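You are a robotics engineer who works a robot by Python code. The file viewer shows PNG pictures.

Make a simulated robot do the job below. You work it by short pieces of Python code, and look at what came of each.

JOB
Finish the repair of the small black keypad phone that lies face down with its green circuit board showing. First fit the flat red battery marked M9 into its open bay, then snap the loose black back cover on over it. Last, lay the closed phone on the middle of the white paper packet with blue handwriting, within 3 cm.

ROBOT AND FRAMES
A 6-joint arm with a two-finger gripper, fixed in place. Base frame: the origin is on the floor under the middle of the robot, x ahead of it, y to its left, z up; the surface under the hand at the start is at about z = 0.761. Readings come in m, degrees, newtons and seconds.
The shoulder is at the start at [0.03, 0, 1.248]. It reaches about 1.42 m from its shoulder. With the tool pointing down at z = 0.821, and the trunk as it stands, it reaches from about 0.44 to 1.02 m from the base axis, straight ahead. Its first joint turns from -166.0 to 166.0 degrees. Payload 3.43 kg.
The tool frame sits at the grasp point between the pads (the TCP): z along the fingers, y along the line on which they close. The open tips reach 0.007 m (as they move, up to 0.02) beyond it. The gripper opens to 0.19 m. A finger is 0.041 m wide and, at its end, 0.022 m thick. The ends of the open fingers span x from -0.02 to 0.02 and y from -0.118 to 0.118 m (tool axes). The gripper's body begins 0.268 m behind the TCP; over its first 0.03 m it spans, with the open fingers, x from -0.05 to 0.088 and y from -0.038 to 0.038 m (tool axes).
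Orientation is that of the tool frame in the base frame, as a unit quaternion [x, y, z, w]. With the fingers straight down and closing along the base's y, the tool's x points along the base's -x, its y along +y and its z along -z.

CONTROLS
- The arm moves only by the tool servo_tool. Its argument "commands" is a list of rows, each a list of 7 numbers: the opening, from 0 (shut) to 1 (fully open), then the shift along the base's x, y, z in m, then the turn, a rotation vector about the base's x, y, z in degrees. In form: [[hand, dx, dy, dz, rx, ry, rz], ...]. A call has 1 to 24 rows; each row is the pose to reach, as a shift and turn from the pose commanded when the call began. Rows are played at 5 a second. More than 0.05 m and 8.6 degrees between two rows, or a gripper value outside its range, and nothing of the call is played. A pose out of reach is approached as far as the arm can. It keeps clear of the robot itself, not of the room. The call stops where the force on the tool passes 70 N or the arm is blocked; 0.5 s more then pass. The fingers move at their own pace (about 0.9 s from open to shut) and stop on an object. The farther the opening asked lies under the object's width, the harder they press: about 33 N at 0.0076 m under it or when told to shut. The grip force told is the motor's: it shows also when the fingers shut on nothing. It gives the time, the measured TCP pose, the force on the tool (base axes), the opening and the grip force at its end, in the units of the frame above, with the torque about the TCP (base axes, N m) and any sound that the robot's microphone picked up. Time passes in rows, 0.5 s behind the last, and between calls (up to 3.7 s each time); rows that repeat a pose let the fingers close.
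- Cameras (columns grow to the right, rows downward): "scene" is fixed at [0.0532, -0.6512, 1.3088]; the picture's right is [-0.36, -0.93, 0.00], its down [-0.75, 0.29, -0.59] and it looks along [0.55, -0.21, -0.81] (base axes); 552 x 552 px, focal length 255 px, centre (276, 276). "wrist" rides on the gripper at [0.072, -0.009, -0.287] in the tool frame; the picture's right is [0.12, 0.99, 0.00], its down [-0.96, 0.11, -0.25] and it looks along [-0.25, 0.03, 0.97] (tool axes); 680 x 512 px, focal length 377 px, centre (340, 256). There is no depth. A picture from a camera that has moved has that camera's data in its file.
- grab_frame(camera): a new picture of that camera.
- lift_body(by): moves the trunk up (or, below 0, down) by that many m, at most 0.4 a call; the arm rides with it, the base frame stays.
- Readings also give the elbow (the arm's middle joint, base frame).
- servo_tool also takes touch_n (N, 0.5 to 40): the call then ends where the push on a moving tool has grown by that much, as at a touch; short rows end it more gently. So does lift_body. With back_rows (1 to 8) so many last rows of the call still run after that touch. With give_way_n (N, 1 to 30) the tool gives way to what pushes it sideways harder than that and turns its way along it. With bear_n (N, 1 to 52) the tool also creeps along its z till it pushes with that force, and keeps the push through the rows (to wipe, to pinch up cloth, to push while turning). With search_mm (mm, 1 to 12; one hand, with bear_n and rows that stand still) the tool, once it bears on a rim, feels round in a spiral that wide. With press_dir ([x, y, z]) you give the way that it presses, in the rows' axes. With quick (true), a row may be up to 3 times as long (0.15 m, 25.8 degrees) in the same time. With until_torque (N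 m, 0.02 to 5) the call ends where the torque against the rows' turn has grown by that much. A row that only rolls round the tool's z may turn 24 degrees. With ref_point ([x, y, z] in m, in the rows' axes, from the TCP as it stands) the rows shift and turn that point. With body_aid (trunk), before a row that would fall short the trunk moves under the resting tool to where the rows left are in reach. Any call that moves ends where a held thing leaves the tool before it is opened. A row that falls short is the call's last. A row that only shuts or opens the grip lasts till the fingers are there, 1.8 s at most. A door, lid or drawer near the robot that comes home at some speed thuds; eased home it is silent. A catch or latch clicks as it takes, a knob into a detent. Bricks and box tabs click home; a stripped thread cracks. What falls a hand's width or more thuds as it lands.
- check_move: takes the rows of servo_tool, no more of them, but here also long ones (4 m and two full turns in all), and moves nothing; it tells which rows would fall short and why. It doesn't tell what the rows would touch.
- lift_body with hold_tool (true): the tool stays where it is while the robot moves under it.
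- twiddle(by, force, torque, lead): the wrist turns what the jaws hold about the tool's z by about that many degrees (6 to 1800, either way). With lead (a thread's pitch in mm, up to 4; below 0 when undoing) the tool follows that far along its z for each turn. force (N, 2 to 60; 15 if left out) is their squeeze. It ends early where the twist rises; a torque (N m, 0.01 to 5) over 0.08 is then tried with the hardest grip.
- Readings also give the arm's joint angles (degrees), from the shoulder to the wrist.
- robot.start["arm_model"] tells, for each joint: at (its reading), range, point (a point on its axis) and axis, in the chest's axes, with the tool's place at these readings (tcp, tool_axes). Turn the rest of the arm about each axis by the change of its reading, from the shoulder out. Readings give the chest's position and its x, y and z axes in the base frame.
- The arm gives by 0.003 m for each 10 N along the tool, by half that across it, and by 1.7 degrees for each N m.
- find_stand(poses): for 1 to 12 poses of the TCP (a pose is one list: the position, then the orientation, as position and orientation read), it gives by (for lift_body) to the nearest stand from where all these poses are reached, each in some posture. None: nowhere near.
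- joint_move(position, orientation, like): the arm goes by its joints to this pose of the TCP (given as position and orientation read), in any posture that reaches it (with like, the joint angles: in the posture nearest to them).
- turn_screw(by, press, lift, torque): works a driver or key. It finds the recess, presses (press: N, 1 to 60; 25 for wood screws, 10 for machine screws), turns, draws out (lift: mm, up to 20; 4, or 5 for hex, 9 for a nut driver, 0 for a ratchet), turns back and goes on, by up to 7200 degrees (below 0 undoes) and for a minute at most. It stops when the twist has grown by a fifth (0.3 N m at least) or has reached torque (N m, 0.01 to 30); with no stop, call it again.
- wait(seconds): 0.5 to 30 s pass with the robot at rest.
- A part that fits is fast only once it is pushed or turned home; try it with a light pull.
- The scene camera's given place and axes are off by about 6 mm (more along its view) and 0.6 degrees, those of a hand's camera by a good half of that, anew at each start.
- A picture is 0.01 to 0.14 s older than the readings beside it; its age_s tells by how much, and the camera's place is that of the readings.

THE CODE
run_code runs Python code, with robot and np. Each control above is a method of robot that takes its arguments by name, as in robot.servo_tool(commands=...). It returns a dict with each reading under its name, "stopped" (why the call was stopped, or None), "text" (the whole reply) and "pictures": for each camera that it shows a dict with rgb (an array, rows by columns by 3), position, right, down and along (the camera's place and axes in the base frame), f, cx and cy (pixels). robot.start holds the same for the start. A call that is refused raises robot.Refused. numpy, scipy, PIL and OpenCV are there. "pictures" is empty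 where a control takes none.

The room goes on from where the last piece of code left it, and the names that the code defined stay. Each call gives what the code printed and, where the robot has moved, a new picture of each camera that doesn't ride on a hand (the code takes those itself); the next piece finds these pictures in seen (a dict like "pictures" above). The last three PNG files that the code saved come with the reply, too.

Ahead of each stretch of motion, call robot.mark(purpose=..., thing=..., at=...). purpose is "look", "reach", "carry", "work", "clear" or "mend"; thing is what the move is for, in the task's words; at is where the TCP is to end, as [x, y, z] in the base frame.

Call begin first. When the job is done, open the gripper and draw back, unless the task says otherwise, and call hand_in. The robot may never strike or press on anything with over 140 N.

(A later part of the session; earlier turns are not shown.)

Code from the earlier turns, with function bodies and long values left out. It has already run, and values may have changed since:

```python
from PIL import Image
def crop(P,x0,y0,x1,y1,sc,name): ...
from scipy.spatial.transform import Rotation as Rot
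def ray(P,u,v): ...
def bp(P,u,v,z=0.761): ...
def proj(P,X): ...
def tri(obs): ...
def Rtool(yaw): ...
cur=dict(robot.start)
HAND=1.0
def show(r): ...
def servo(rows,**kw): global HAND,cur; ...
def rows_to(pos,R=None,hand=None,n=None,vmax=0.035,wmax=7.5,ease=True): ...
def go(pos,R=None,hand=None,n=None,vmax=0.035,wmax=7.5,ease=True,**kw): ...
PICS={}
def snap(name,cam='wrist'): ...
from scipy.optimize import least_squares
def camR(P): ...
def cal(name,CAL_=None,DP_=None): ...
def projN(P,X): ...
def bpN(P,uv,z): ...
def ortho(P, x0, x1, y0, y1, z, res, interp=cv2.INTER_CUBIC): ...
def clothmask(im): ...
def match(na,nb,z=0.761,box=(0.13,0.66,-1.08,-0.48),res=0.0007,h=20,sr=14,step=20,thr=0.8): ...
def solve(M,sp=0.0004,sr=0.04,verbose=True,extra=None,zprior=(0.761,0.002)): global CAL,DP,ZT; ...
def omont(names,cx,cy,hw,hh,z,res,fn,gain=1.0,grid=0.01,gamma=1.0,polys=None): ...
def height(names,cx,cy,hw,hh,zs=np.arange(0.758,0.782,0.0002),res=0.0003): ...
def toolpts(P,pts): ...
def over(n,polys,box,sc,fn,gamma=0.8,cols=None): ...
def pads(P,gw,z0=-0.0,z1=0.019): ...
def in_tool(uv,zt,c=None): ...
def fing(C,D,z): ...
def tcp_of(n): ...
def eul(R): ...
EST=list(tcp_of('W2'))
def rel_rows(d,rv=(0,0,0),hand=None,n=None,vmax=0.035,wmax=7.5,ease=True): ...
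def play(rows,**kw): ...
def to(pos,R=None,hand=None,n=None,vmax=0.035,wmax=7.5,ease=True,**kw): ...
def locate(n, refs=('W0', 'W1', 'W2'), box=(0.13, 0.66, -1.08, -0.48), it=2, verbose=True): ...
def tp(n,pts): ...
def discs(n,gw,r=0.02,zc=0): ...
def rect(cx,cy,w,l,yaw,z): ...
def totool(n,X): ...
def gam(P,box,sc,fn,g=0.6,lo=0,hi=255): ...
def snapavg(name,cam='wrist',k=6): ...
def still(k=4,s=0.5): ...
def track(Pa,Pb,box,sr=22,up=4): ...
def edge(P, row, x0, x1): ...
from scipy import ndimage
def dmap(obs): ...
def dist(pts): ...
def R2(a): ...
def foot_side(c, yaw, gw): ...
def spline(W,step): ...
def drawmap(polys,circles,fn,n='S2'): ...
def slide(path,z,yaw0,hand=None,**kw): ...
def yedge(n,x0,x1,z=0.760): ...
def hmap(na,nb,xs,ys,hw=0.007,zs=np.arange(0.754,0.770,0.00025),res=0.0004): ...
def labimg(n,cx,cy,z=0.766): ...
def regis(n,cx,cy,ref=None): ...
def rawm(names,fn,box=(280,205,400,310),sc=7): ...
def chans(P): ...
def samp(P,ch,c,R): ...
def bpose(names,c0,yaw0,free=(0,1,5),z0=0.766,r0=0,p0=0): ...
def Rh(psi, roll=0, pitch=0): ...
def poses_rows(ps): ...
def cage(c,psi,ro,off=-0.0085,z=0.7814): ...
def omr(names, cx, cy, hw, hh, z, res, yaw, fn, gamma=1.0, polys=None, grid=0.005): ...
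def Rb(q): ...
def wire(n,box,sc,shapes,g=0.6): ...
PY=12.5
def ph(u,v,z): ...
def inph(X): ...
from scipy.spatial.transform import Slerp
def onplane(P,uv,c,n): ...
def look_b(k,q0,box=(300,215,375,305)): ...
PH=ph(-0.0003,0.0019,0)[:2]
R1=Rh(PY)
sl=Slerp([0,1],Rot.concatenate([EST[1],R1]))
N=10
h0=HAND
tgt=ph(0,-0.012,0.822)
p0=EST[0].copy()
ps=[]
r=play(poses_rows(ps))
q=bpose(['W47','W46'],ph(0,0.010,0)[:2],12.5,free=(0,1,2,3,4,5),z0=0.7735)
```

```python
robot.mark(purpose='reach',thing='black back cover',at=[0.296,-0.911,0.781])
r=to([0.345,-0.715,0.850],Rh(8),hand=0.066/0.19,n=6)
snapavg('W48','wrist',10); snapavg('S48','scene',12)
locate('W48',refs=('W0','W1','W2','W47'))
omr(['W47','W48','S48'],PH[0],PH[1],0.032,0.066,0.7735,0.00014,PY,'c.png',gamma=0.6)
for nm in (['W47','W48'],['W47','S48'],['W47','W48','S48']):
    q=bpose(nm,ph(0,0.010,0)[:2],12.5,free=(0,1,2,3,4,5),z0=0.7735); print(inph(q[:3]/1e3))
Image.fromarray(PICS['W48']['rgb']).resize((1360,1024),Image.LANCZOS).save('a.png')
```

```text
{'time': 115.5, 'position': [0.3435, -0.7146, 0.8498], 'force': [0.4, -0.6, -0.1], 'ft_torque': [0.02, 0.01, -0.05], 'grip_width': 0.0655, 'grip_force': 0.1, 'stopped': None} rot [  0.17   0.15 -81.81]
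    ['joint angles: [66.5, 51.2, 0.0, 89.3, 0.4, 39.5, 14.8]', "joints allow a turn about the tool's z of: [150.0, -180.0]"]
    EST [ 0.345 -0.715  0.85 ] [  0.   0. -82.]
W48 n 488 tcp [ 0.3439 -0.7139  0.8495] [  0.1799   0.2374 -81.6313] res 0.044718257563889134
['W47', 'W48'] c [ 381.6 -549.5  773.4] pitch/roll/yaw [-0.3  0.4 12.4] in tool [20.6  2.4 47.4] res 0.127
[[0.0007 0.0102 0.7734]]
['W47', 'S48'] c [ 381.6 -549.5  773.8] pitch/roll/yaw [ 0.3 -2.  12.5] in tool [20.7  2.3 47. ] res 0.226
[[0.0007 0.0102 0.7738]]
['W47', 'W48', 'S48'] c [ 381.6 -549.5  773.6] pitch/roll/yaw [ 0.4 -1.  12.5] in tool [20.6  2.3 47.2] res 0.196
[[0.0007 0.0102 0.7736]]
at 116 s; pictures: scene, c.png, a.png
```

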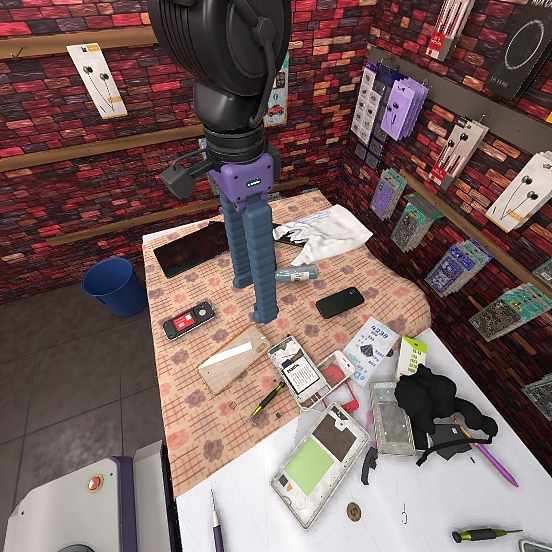

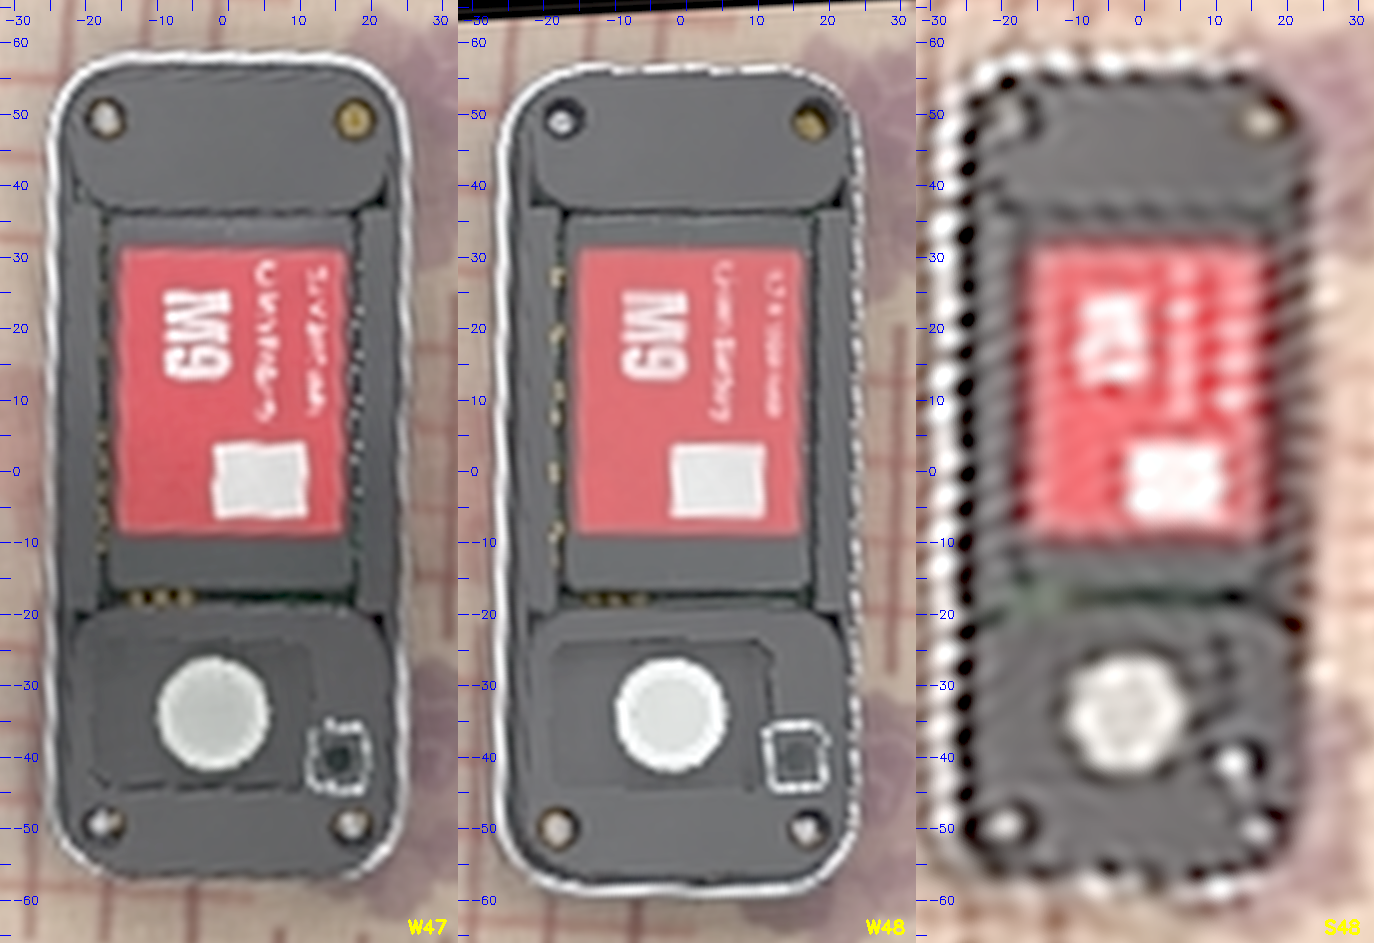

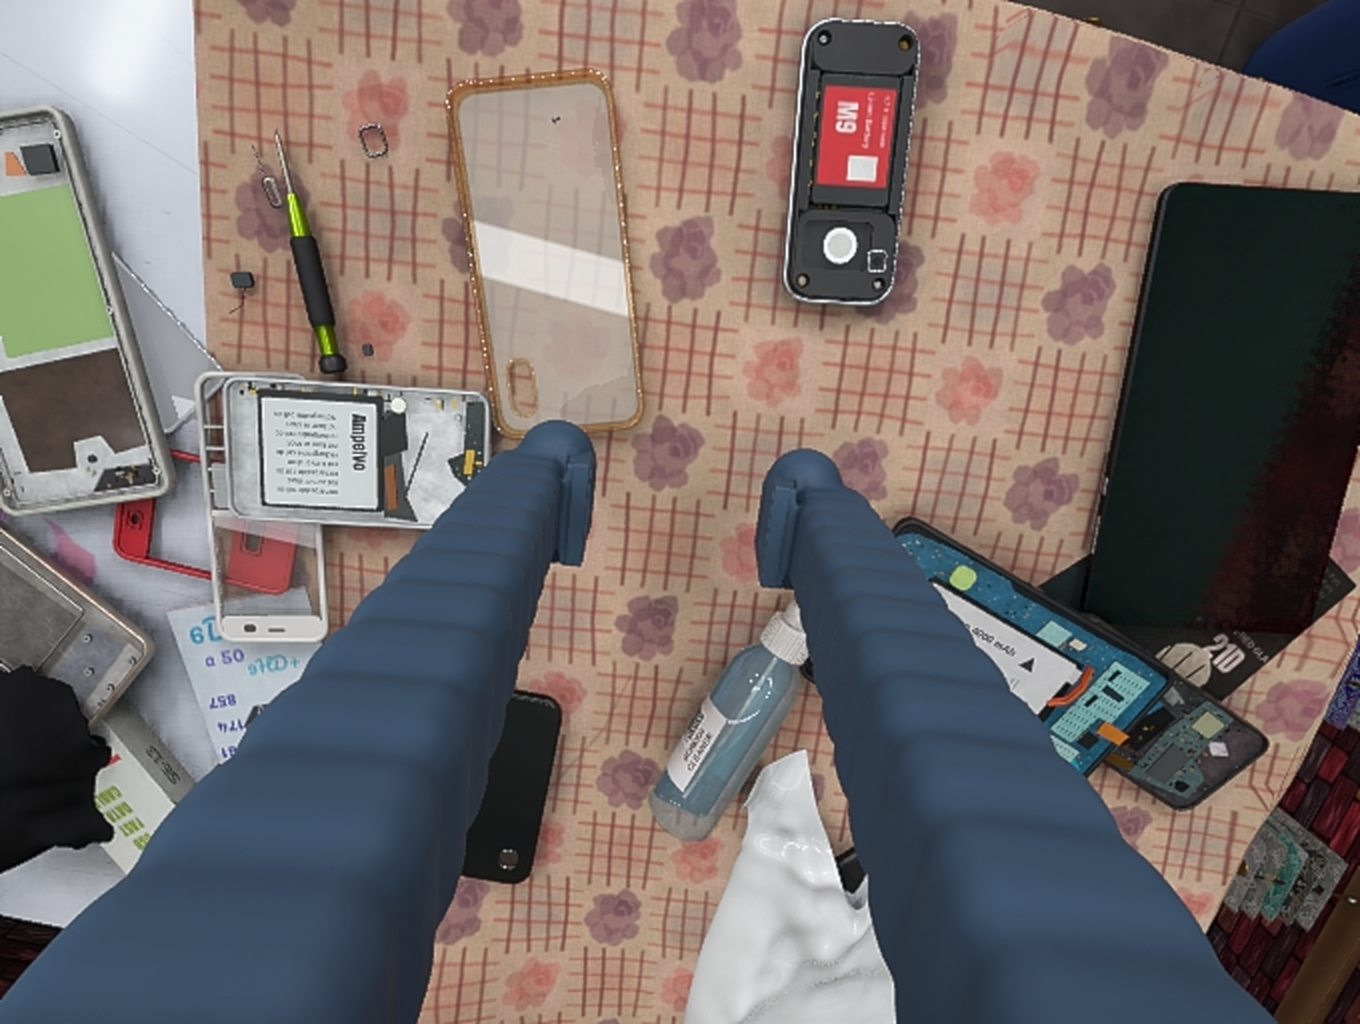

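```python
omr(['W0','W2','W3','W48','S48'],0.296,-0.911,0.036,0.070,0.761,0.00019,3,'a.png',gamma=0.42)
for n in ['W0','W2','W3','W48','S48']: 
    d=cal(n)['position']-[0.296,-0.911,0.761]; print(n,d,d[:2]/d[2])
gam(PICS['W48'],(225,335,295,450),9,'b.png',g=0.4)
gam(PICS['S48'],(305,275,375,330),14,'c.png',g=0.45)
rows=poses_rows([(HAND,[0.296,-0.911,0.80],Rh(3)),(HAND,[0.296,-0.911,0.775],Rh(3))])
print(robot.check_move(commands=[[float(x) for x in r] for r in rows])['text'])
```

```text
W0 [-0.0933  0.2518  0.4848] [-0.1924  0.5193]
W2 [-0.0011  0.1562  0.3547] [-0.0031  0.4404]
W3 [0.0041 0.16   0.3037] [0.0135 0.5268]
W48 [0.0283 0.2649 0.3737] [0.0757 0.7088]
S48 [-0.235   0.2587  0.5511] [-0.4265  0.4695]
every row is in reach
at 116 s; pictures: scene, a.png, b.png, c.png
```

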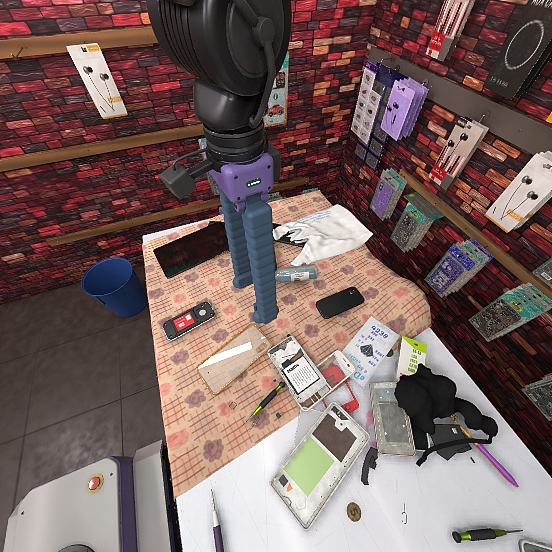

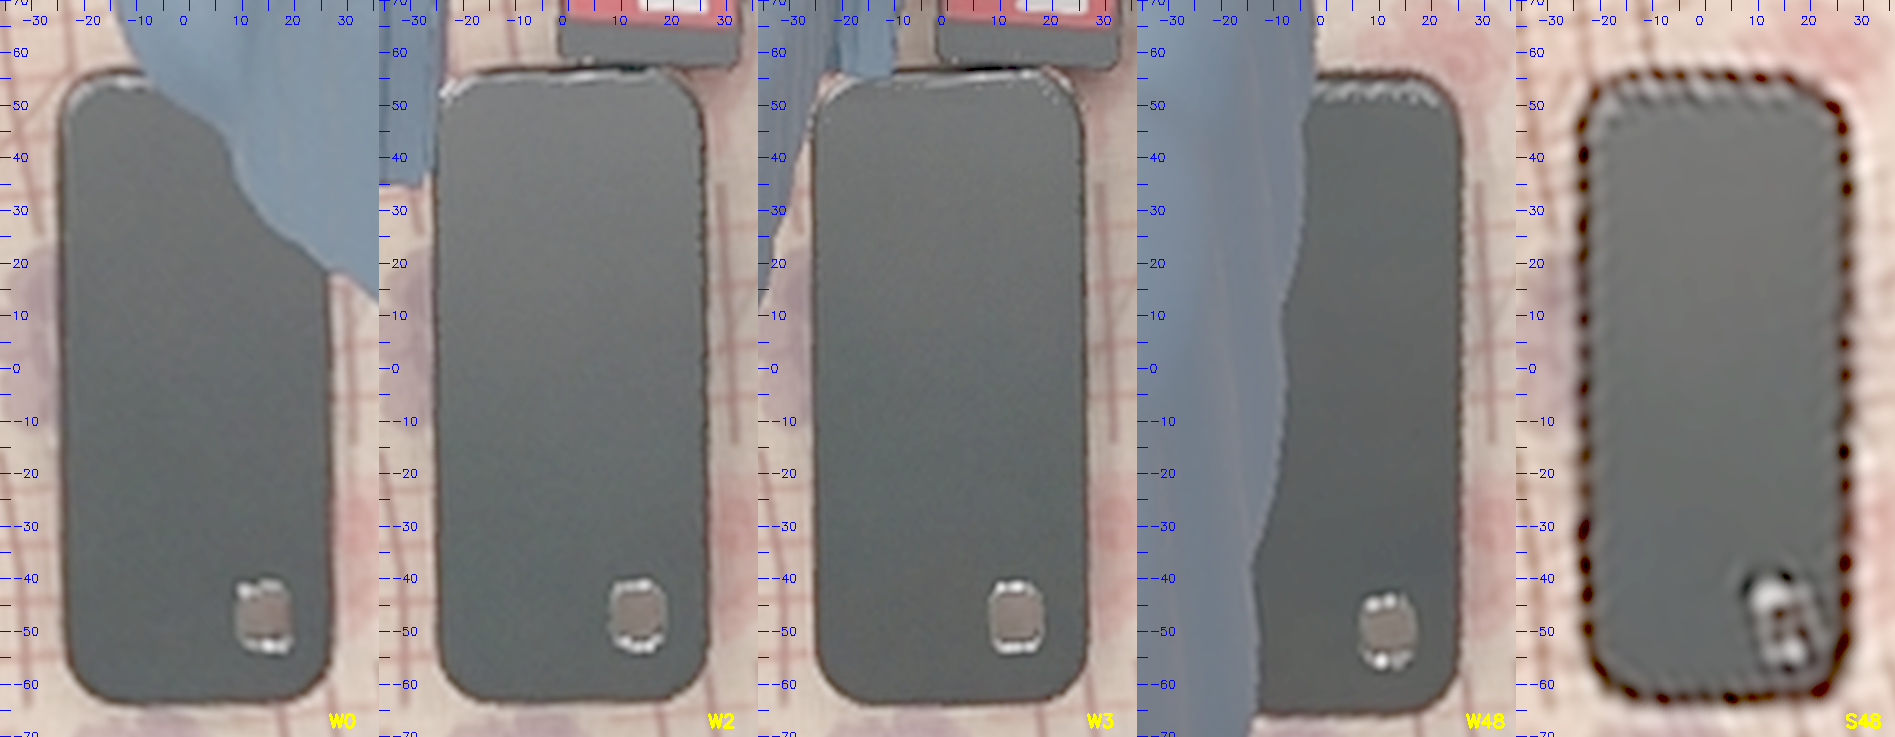

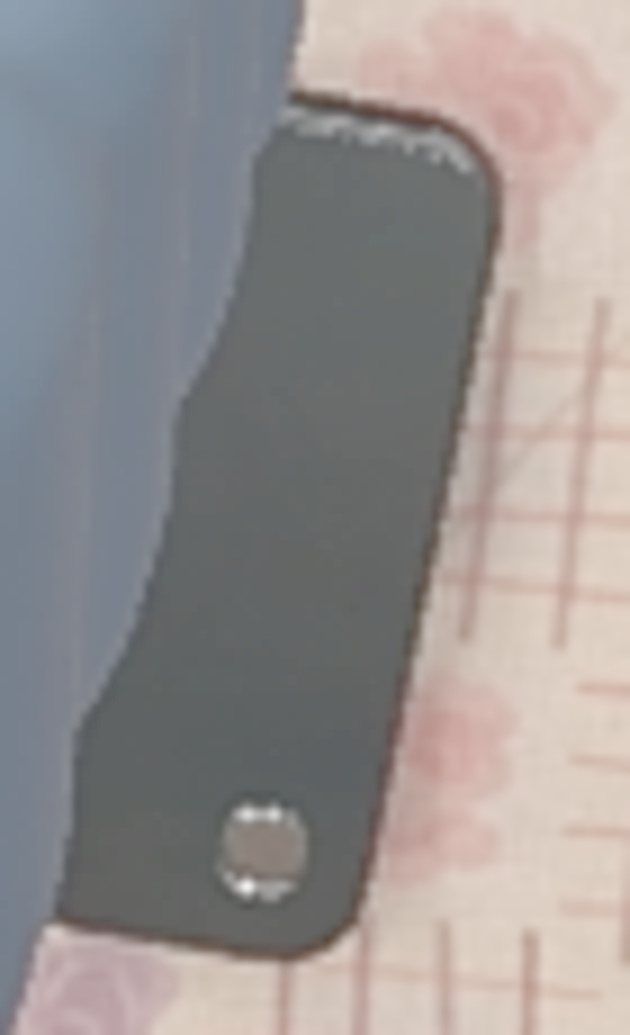

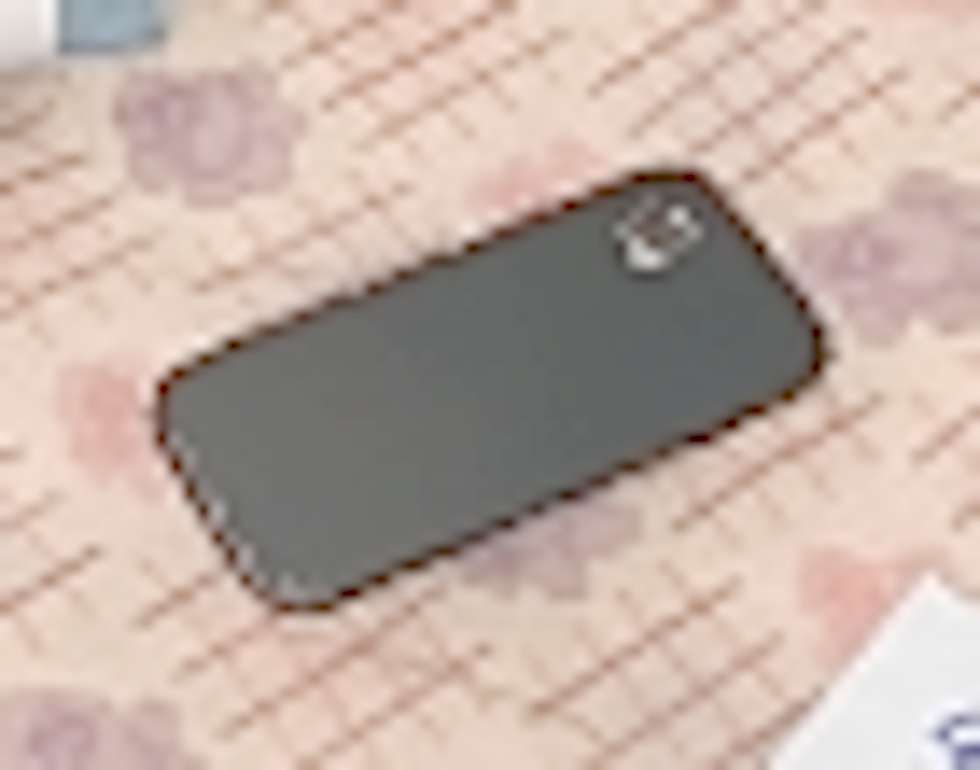

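```python
robot.mark(purpose='reach',thing='black back cover',at=[0.2965,-0.9135,0.7805])
p0=EST[0].copy(); tgt=np.array([0.2968,-0.9135,0.790]); ps=[];N=9
for i in range(1,N+1):
    t=i/N; s=0.25*t+0.75*(3*t*t-2*t**3); s=min(1,s*1.0)
    sz=0.15*t+0.85*(3*t**4-2*t**6)
    ps.append(((0.066-0.004*t)/0.19,np.array([*(p0[:2]+(tgt[:2]-p0[:2])*s),p0[2]+(tgt[2]-p0[2])*sz]),Rh(8+(3.8-8)*s)))
r=play(poses_rows(ps))
snapavg('W49','wrist',10); snapavg('S49','scene',6)
p,R=locate('W49',refs=('W0','W2','W3','W48'))
omr(['W2','W48','W49'],0.2965,-0.9135,0.05,0.070,0.764,0.00016,3.8,'a.png',gamma=0.42,polys=[rect(p[0],p[1],cur['grip_width'],0.02,3.8,0.764)])
Image.fromarray(PICS['W49']['rgb']).resize((1360,1024),Image.LANCZOS).save('b.png')
```

```text
{'time': 117.8, 'position': [0.2941, -0.9135, 0.7896], 'force': [-0.3, 0.3, -0.3], 'ft_torque': [-0.04, 0.0, 0.0], 'grip_width': 0.0622, 'grip_force': 0.1, 'stopped': None} rot [  0.25   0.23 -85.87]
    ['joint angles: [74.0, 72.0, 0.0, 47.8, 0.3, 60.3, 11.6]', "joints allow a turn about the tool's z of: [160.0, -180.0]"]
    EST [ 0.2968 -0.9135  0.79  ] [  0.    0.  -86.2]
W49 n 184 tcp [ 0.2956 -0.9133  0.791 ] [ -0.1647   0.0691 -85.7952] res 0.11641163537634938
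at 118 s; pictures: scene, a.png, b.png
```

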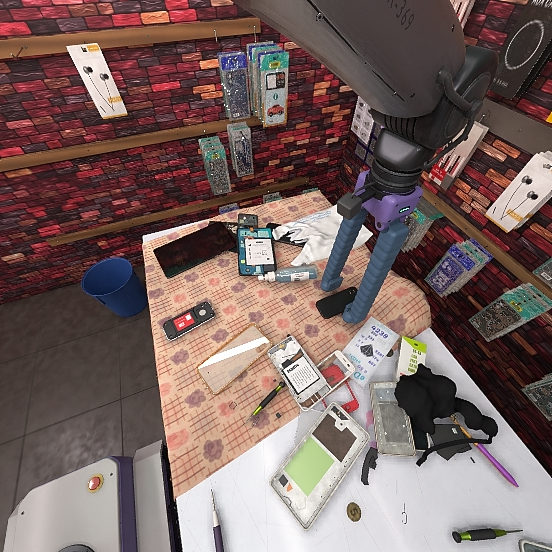

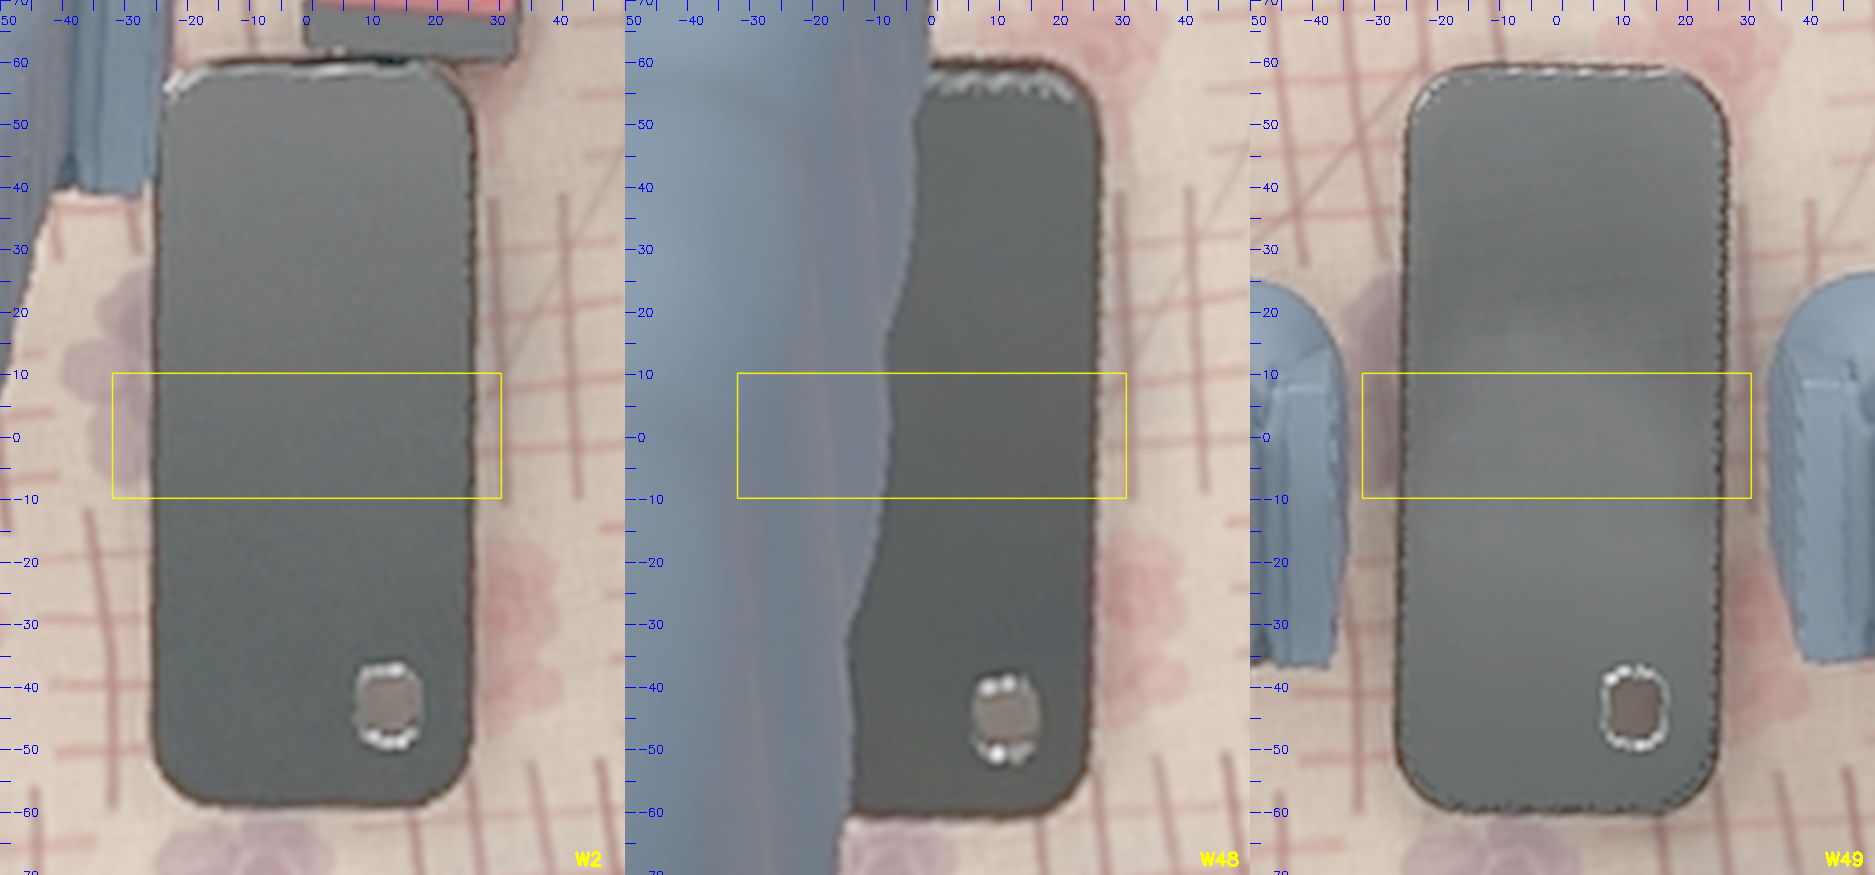

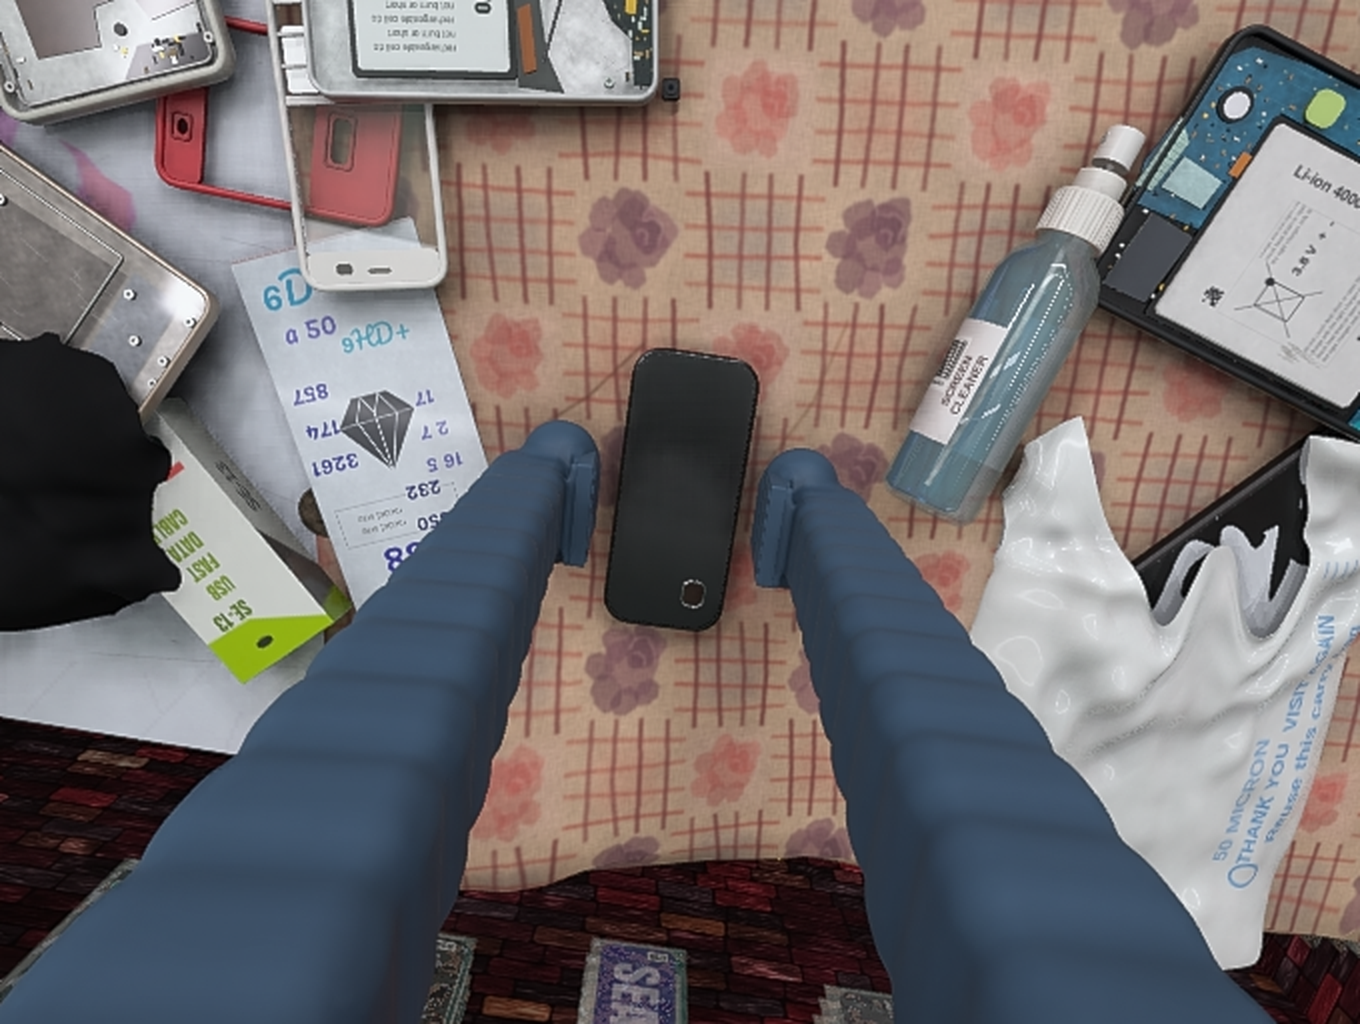

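```python
robot.mark(purpose='reach',thing='black back cover',at=[0.2973,-0.9135,0.7795])
p0=EST[0].copy()
ps=[(0.058/0.19,p0+[0.0003,0,-0.003],Rh(3.1)),(0.058/0.19,p0+[0.0005,0,-0.006],Rh(2.6))]+[(0.058/0.19,p0+[0.0005,0,-z/1000],Rh(2.6)) for z in (8,9,10,11,12,13)]
r=play(poses_rows(ps),touch_n=2.5)
print(r['text'])
```

```text
{'time': 119.6, 'position': [0.2973, -0.9141, 0.7809], 'force': [-0.3, 0.9, 1.7], 'ft_torque': [-0.07, 0.02, 0.01], 'grip_width': 0.0582, 'grip_force': 0.0, 'stopped': "stopped in row 7: the force on the tool changed by as much as was asked; the commanded pose now lies on the row's line, as far along as the tool got"} rot [  0.     0.16 -87.25]
    ['joint angles: [73.8, 72.9, 0.0, 47.1, 0.1, 60.2, 13.4]', "joints allow a turn about the tool's z of: [160.0, -180.0]", "stopped in row 7: the force on the tool changed by as much as was asked; the commanded pose now lies on the row's line, as far along as the tool got"]
    EST [ 0.2973 -0.9141  0.7809] [  0.0039   0.162  -87.2451]
time: 119.6
position: [0.2973, -0.9141, 0.7809]
orientation: [0.69, 0.724, 0.001, -0.001]
force: [-0.3, 0.9, 1.7]
ft_torque: [-0.07, 0.02, 0.01]
grip_width: 0.0582
grip_force: 0.0
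joint angles: [73.8, 72.9, 0.0, 47.1, 0.1, 60.2, 13.4]
elbow: [0.1853, -0.5377, 1.3736]
joints allow a turn about the tool's z of: [160.0, -180.0]
trunk travel left (down, up): [-0.225, 0.215]
chest position: [0.0002, 0.0001, 1.2462]
chest axes: [[1.0, 0.0, -0.0004], [0.0, 1.0, 0.0001], [0.0004, -0.0001, 1.0]]
stopped in row 7: the force on the tool changed by as much as was asked; the commanded pose now lies on the row's line, as far along as the tool got
at 120 s; pictures: scene
```

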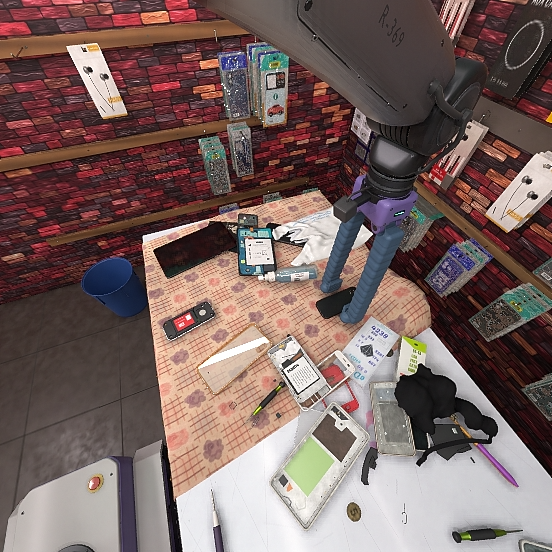

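```python
rows=[[g/0.19,0,0,-0.0008,0,0,0] for g in (0.0546,0.0512,0.0478)]+[[0.0478/0.19,0,0,-0.0008,0,0,0]]
r=play(rows); print(r['text'])
snapavg('W50','wrist',8)
p,R=locate('W50',refs=('W49','W2','W3'))
omr(['W49','W50'],0.2965,-0.9135,0.05,0.070,0.764,0.00016,3.8,'a.png',gamma=0.42,polys=[rect(p[0],p[1],cur['grip_width'],0.02,2.7,0.764)])
```

```text
{'time': 121.1, 'position': [0.2964, -0.9139, 0.7809], 'force': [-1.3, 0.0, 2.4], 'ft_torque': [0.0, 0.01, 0.04], 'grip_width': 0.0509, 'grip_force': 7.2, 'stopped': None} rot [  0.08   0.08 -87.25]
    ['mean force: [0.37, 0.21, 2.52]', 'joint angles: [73.8, 72.6, 0.0, 47.7, 0.0, 59.7, 13.4]', "joints allow a turn about the tool's z of: [160.0, -180.0]"]
    EST [ 0.2973 -0.9141  0.7801] [  0.0039   0.162  -87.2451]
time: 121.1
position: [0.2964, -0.9139, 0.7809]
orientation: [0.69, 0.724, 0.001, 0.0]
force: [-1.3, 0.0, 2.4]
mean force: [0.37, 0.21, 2.52]
ft_torque: [0.0, 0.01, 0.04]
grip_width: 0.0509
grip_force: 7.2
joint angles: [73.8, 72.6, 0.0, 47.7, 0.0, 59.7, 13.4]
elbow: [0.1899, -0.5358, 1.3754]
joints allow a turn about the tool's z of: [160.0, -180.0]
trunk travel left (down, up): [-0.225, 0.215]
chest position: [0.0001, 0.0001, 1.2462]
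chest axes: [[1.0, 0.0, -0.0003], [0.0, 1.0, 0.0], [0.0003, 0.0, 1.0]]
W50 n 169 tcp [ 0.2972 -0.9128  0.7816] [ -0.3435  -0.1085 -87.2273] res 0.05540449049969214
at 121 s; pictures: scene, a.png
```

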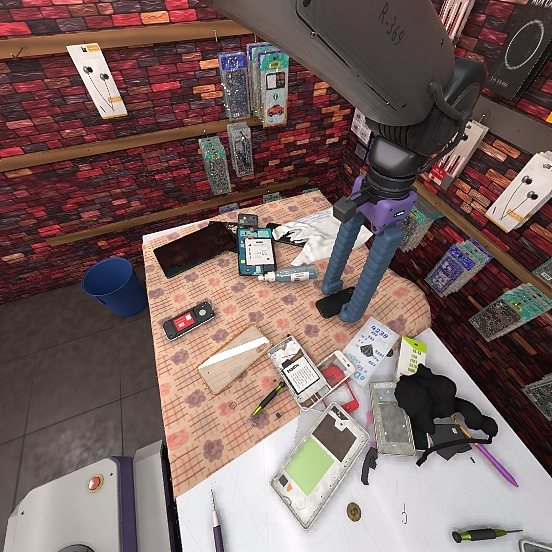

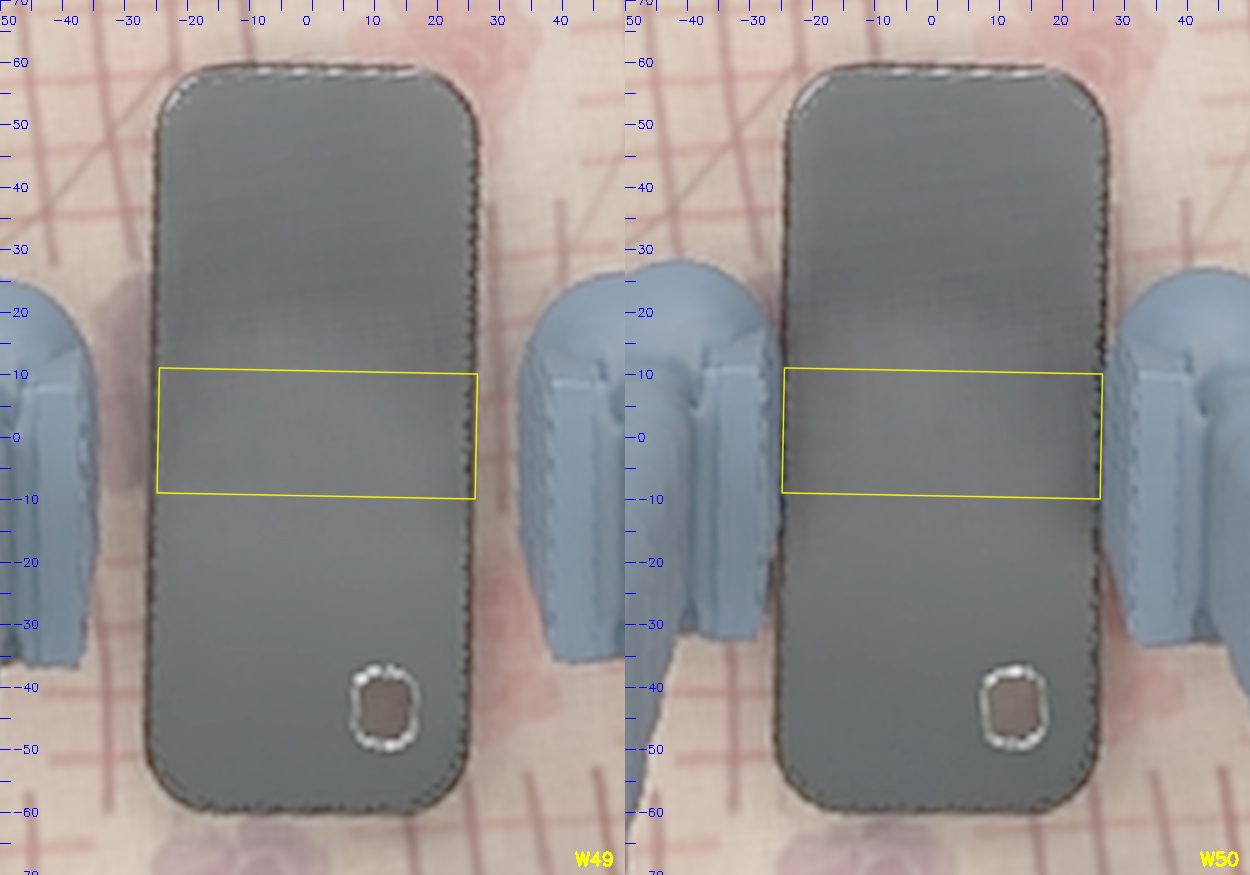

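```python
robot.mark(purpose='carry',thing='black back cover',at=[0.3831,-0.5596,0.795])
r=play([[HAND,0,y/1000,z/1000,0,0,0] for y,z in ((0,1),(0,2.5),(0,5),(0.5,9),(2,14))]); print(r['text'])
snapavg('W51','wrist',8); snapavg('S51','scene',8)
p,R=locate('W51',refs=('W49','W2','W3'))
Image.fromarray(np.hstack([wire('W50',(270,160,420,330),5,[],g=0.5),wire('W51',(270,160,420,330),5,[],g=0.5)])).save('a.png')
gam(PICS['S51'],(305,275,375,330),14,'c.png',g=0.6)
```

```text
{'time': 122.6, 'position': [0.2971, -0.9116, 0.7928], 'force': [0.8, -0.5, 0.0], 'ft_torque': [0.02, -0.01, 0.01], 'grip_width': 0.0509, 'grip_force': 7.3, 'stopped': None} rot [  0.08   0.08 -87.25]
    ['joint angles: [73.7, 71.4, 0.0, 48.8, 0.0, 59.8, 13.5]', "joints allow a turn about the tool's z of: [160.0, -180.0]"]
    EST [ 0.2973 -0.9121  0.7941] [  0.0039   0.162  -87.2451]
time: 122.6
position: [0.2971, -0.9116, 0.7928]
orientation: [0.69, 0.724, 0.001, 0.0]
force: [0.8, -0.5, 0.0]
ft_torque: [0.02, -0.01, 0.01]
grip_width: 0.0509
grip_force: 7.3
joint angles: [73.7, 71.4, 0.0, 48.8, 0.0, 59.8, 13.5]
elbow: [0.1854, -0.5315, 1.3887]
joints allow a turn about the tool's z of: [160.0, -180.0]
trunk travel left (down, up): [-0.225, 0.215]
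chest position: [0.0002, -0.0002, 1.2462]
chest axes: [[1.0, 0.0, -0.0004], [0.0, 1.0, 0.0003], [0.0004, -0.0003, 1.0]]
W51 n 160 tcp [ 0.298  -0.9104  0.794 ] [ -0.3508  -0.261  -87.2277] res 0.048832421294658555
at 123 s; pictures: scene, a.png, c.png
```

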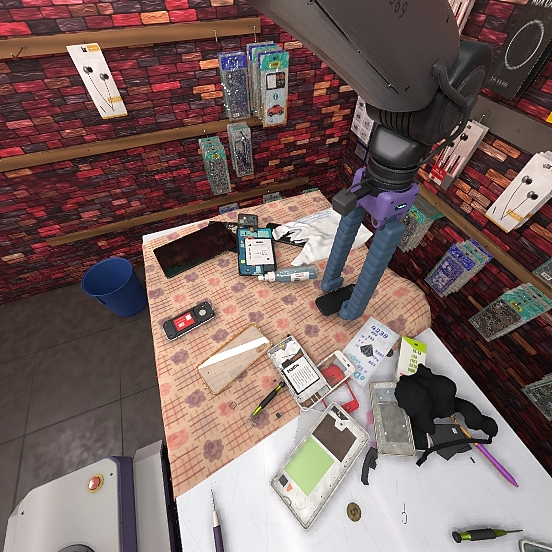

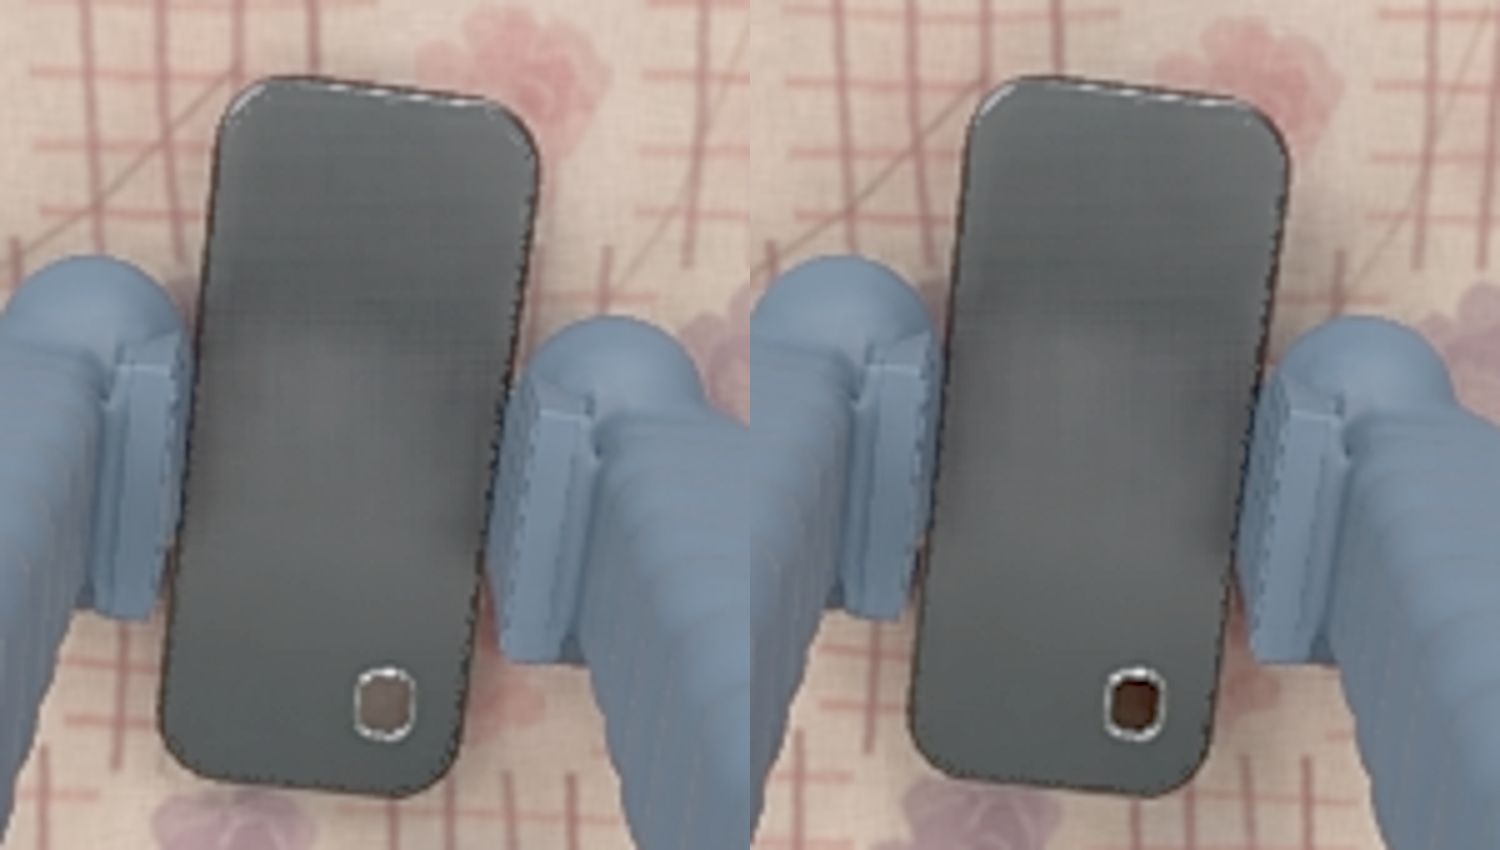

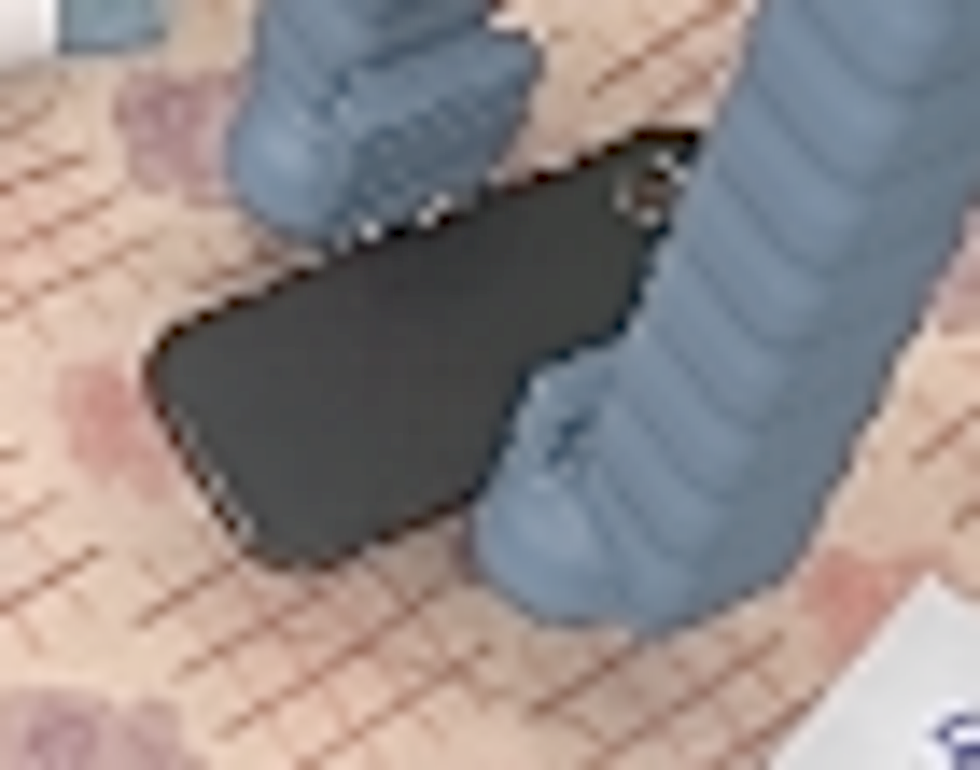

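```python
def rr_pts(W,L,r,step=0.0015):
    P=[];N=[]
    for v in np.arange(-L/2+r+0.001,L/2-r,step):
        for s in (-1,1): P.append([s*W/2,v]);N.append([s,0])
    for u in np.arange(-W/2+r+0.001,W/2-r,step*0.6):
        for s in (-1,1): P.append([u,s*L/2]);N.append([0,s])
    return np.array(P),np.array(N,float)
def edges(n,c,yaw,z,W=0.051,L=0.118,r=0.012,ch=0,span=0.003,sign=1,ridge=False):
    P=cal(n); img=P['rgb'][...,ch].astype(float); Rz=Rot.from_euler('z',yaw,degrees=True)
    pts,nr=rr_pts(W,L,r); ts=np.arange(-span,span+1e-9,0.0001); out=[]
    for p,q in zip(pts,nr):
        X=Rz.apply(np.c_[p+ts[:,None]*q,0*ts])+[c[0],c[1],z]; uv=projN(P,X)-0.5
        f=ndimage.map_coordinates(img,[uv[:,1],uv[:,0]],order=3,mode='nearest',prefilter=False)
        g=f if ridge else sign*np.gradient(f); k=np.argmax(g)
        out.append([*(p+ts[k]*q),*q,g[k]])
    return np.array(out)
def sides(E,excl=0.0):
    res={}
    for nm,q in (('L',(-1,0)),('R',(1,0)),('T',(0,1)),('B',(0,-1))):
        e=E[(E[:,2]==q[0])&(E[:,3]==q[1])]
        a,b=(e[:,1],e[:,0]) if q[0] else (e[:,0],e[:,1])
        if q[0] and excl: m=abs(a+0.003)>excl; a,b=a[m],b[m]
        s=least_squares(lambda p:(p[0]+p[1]*a-b)/0.0002,[np.median(b),0],loss='soft_l1').x
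        res[nm]=(round(s[0]*1e3,2),round(np.degrees(s[1])*(-1 if q[0] else 1),2))
    return res
for n in ('W49','W50'):
    p,R=tcp_of(n); ps_=eul(R)[2]+90
    print(n,p,ps_,sides(edges(n,p[:2],ps_,0.764),0.022),Rot.from_euler('z',-ps_,degrees=True).apply(cal(n)['position']-p))
for n in ('W47','W48'):
    print(n,'band ridge',sides(edges(n,PH,PY,0.769,ch=2,ridge=True,span=0.002)),inph(cal(n)['position']))
    print(n,'inner edge',sides(edges(n,PH,PY,0.769,W=0.049,L=0.116,ch=2,span=0.002)))
    print(n,'outer edge',sides(edges(n,PH,PY,0.769,ch=2,sign=-1,span=0.002)))
omr(['W47','W48','W46'],PH[0],PH[1],0.032,0.066,0.769,0.00013,PY,'c.png',gamma=0.6,polys=[rect(PH[0],PH[1],0.051,0.118,PY,0.769)])
```

```text
W49 [ 0.2956 -0.9133  0.791 ] 4.204780372659243 {'L': (np.float64(-25.51), np.float64(-1.47)), 'R': (np.float64(27.15), np.float64(-1.23)), 'T': (np.float64(59.74), np.float64(-1.4)), 'B': (np.float64(-60.88), np.float64(-0.85))} [-0.0078  0.0708  0.2851]
W50 [ 0.2972 -0.9128  0.7816] 2.7727120001378296 {'L': (np.float64(-26.35), np.float64(-0.05)), 'R': (np.float64(26.19), np.float64(0.03)), 'T': (np.float64(59.3), np.float64(-0.31)), 'B': (np.float64(-61.13), np.float64(0.62))} [-0.0069  0.0717  0.2849]
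W47 band ridge {'L': (np.float64(-25.12), np.float64(-0.23)), 'R': (np.float64(25.26), np.float64(-0.32)), 'T': (np.float64(57.98), np.float64(-0.14)), 'B': (np.float64(-59.86), np.float64(-3.51))} [[-0.0102  0.0607  1.1057]]
W47 inner edge {'L': (np.float64(-24.34), np.float64(-0.2)), 'R': (np.float64(24.44), np.float64(-0.42)), 'T': (np.float64(57.23), np.float64(-0.26)), 'B': (np.float64(-58.74), np.float64(-0.72))}
W47 outer edge {'L': (np.float64(-25.73), np.float64(-0.29)), 'R': (np.float64(25.85), np.float64(-0.25)), 'T': (np.float64(58.63), np.float64(-0.35)), 'B': (np.float64(-58.6), np.float64(8.49))}
W48 band ridge {'L': (np.float64(-25.38), np.float64(-0.27)), 'R': (np.float64(25.3), np.float64(-0.35)), 'T': (np.float64(58.1), np.float64(-0.56)), 'B': (np.float64(-58.58), np.float64(-0.27))} [[-0.0761 -0.0717  1.1347]]
W48 inner edge {'L': (np.float64(-24.59), np.float64(-0.24)), 'R': (np.float64(24.52), np.float64(-0.39)), 'T': (np.float64(57.46), np.float64(-0.28)), 'B': (np.float64(-57.86), np.float64(-0.42))}
W48 outer edge {'L': (np.float64(-26.05), np.float64(-0.33)), 'R': (np.float64(25.86), np.float64(-0.38)), 'T': (np.float64(58.57), np.float64(-0.67)), 'B': (np.float64(-59.27), np.float64(-0.33))}
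at 123 s; pictures: c.png
```

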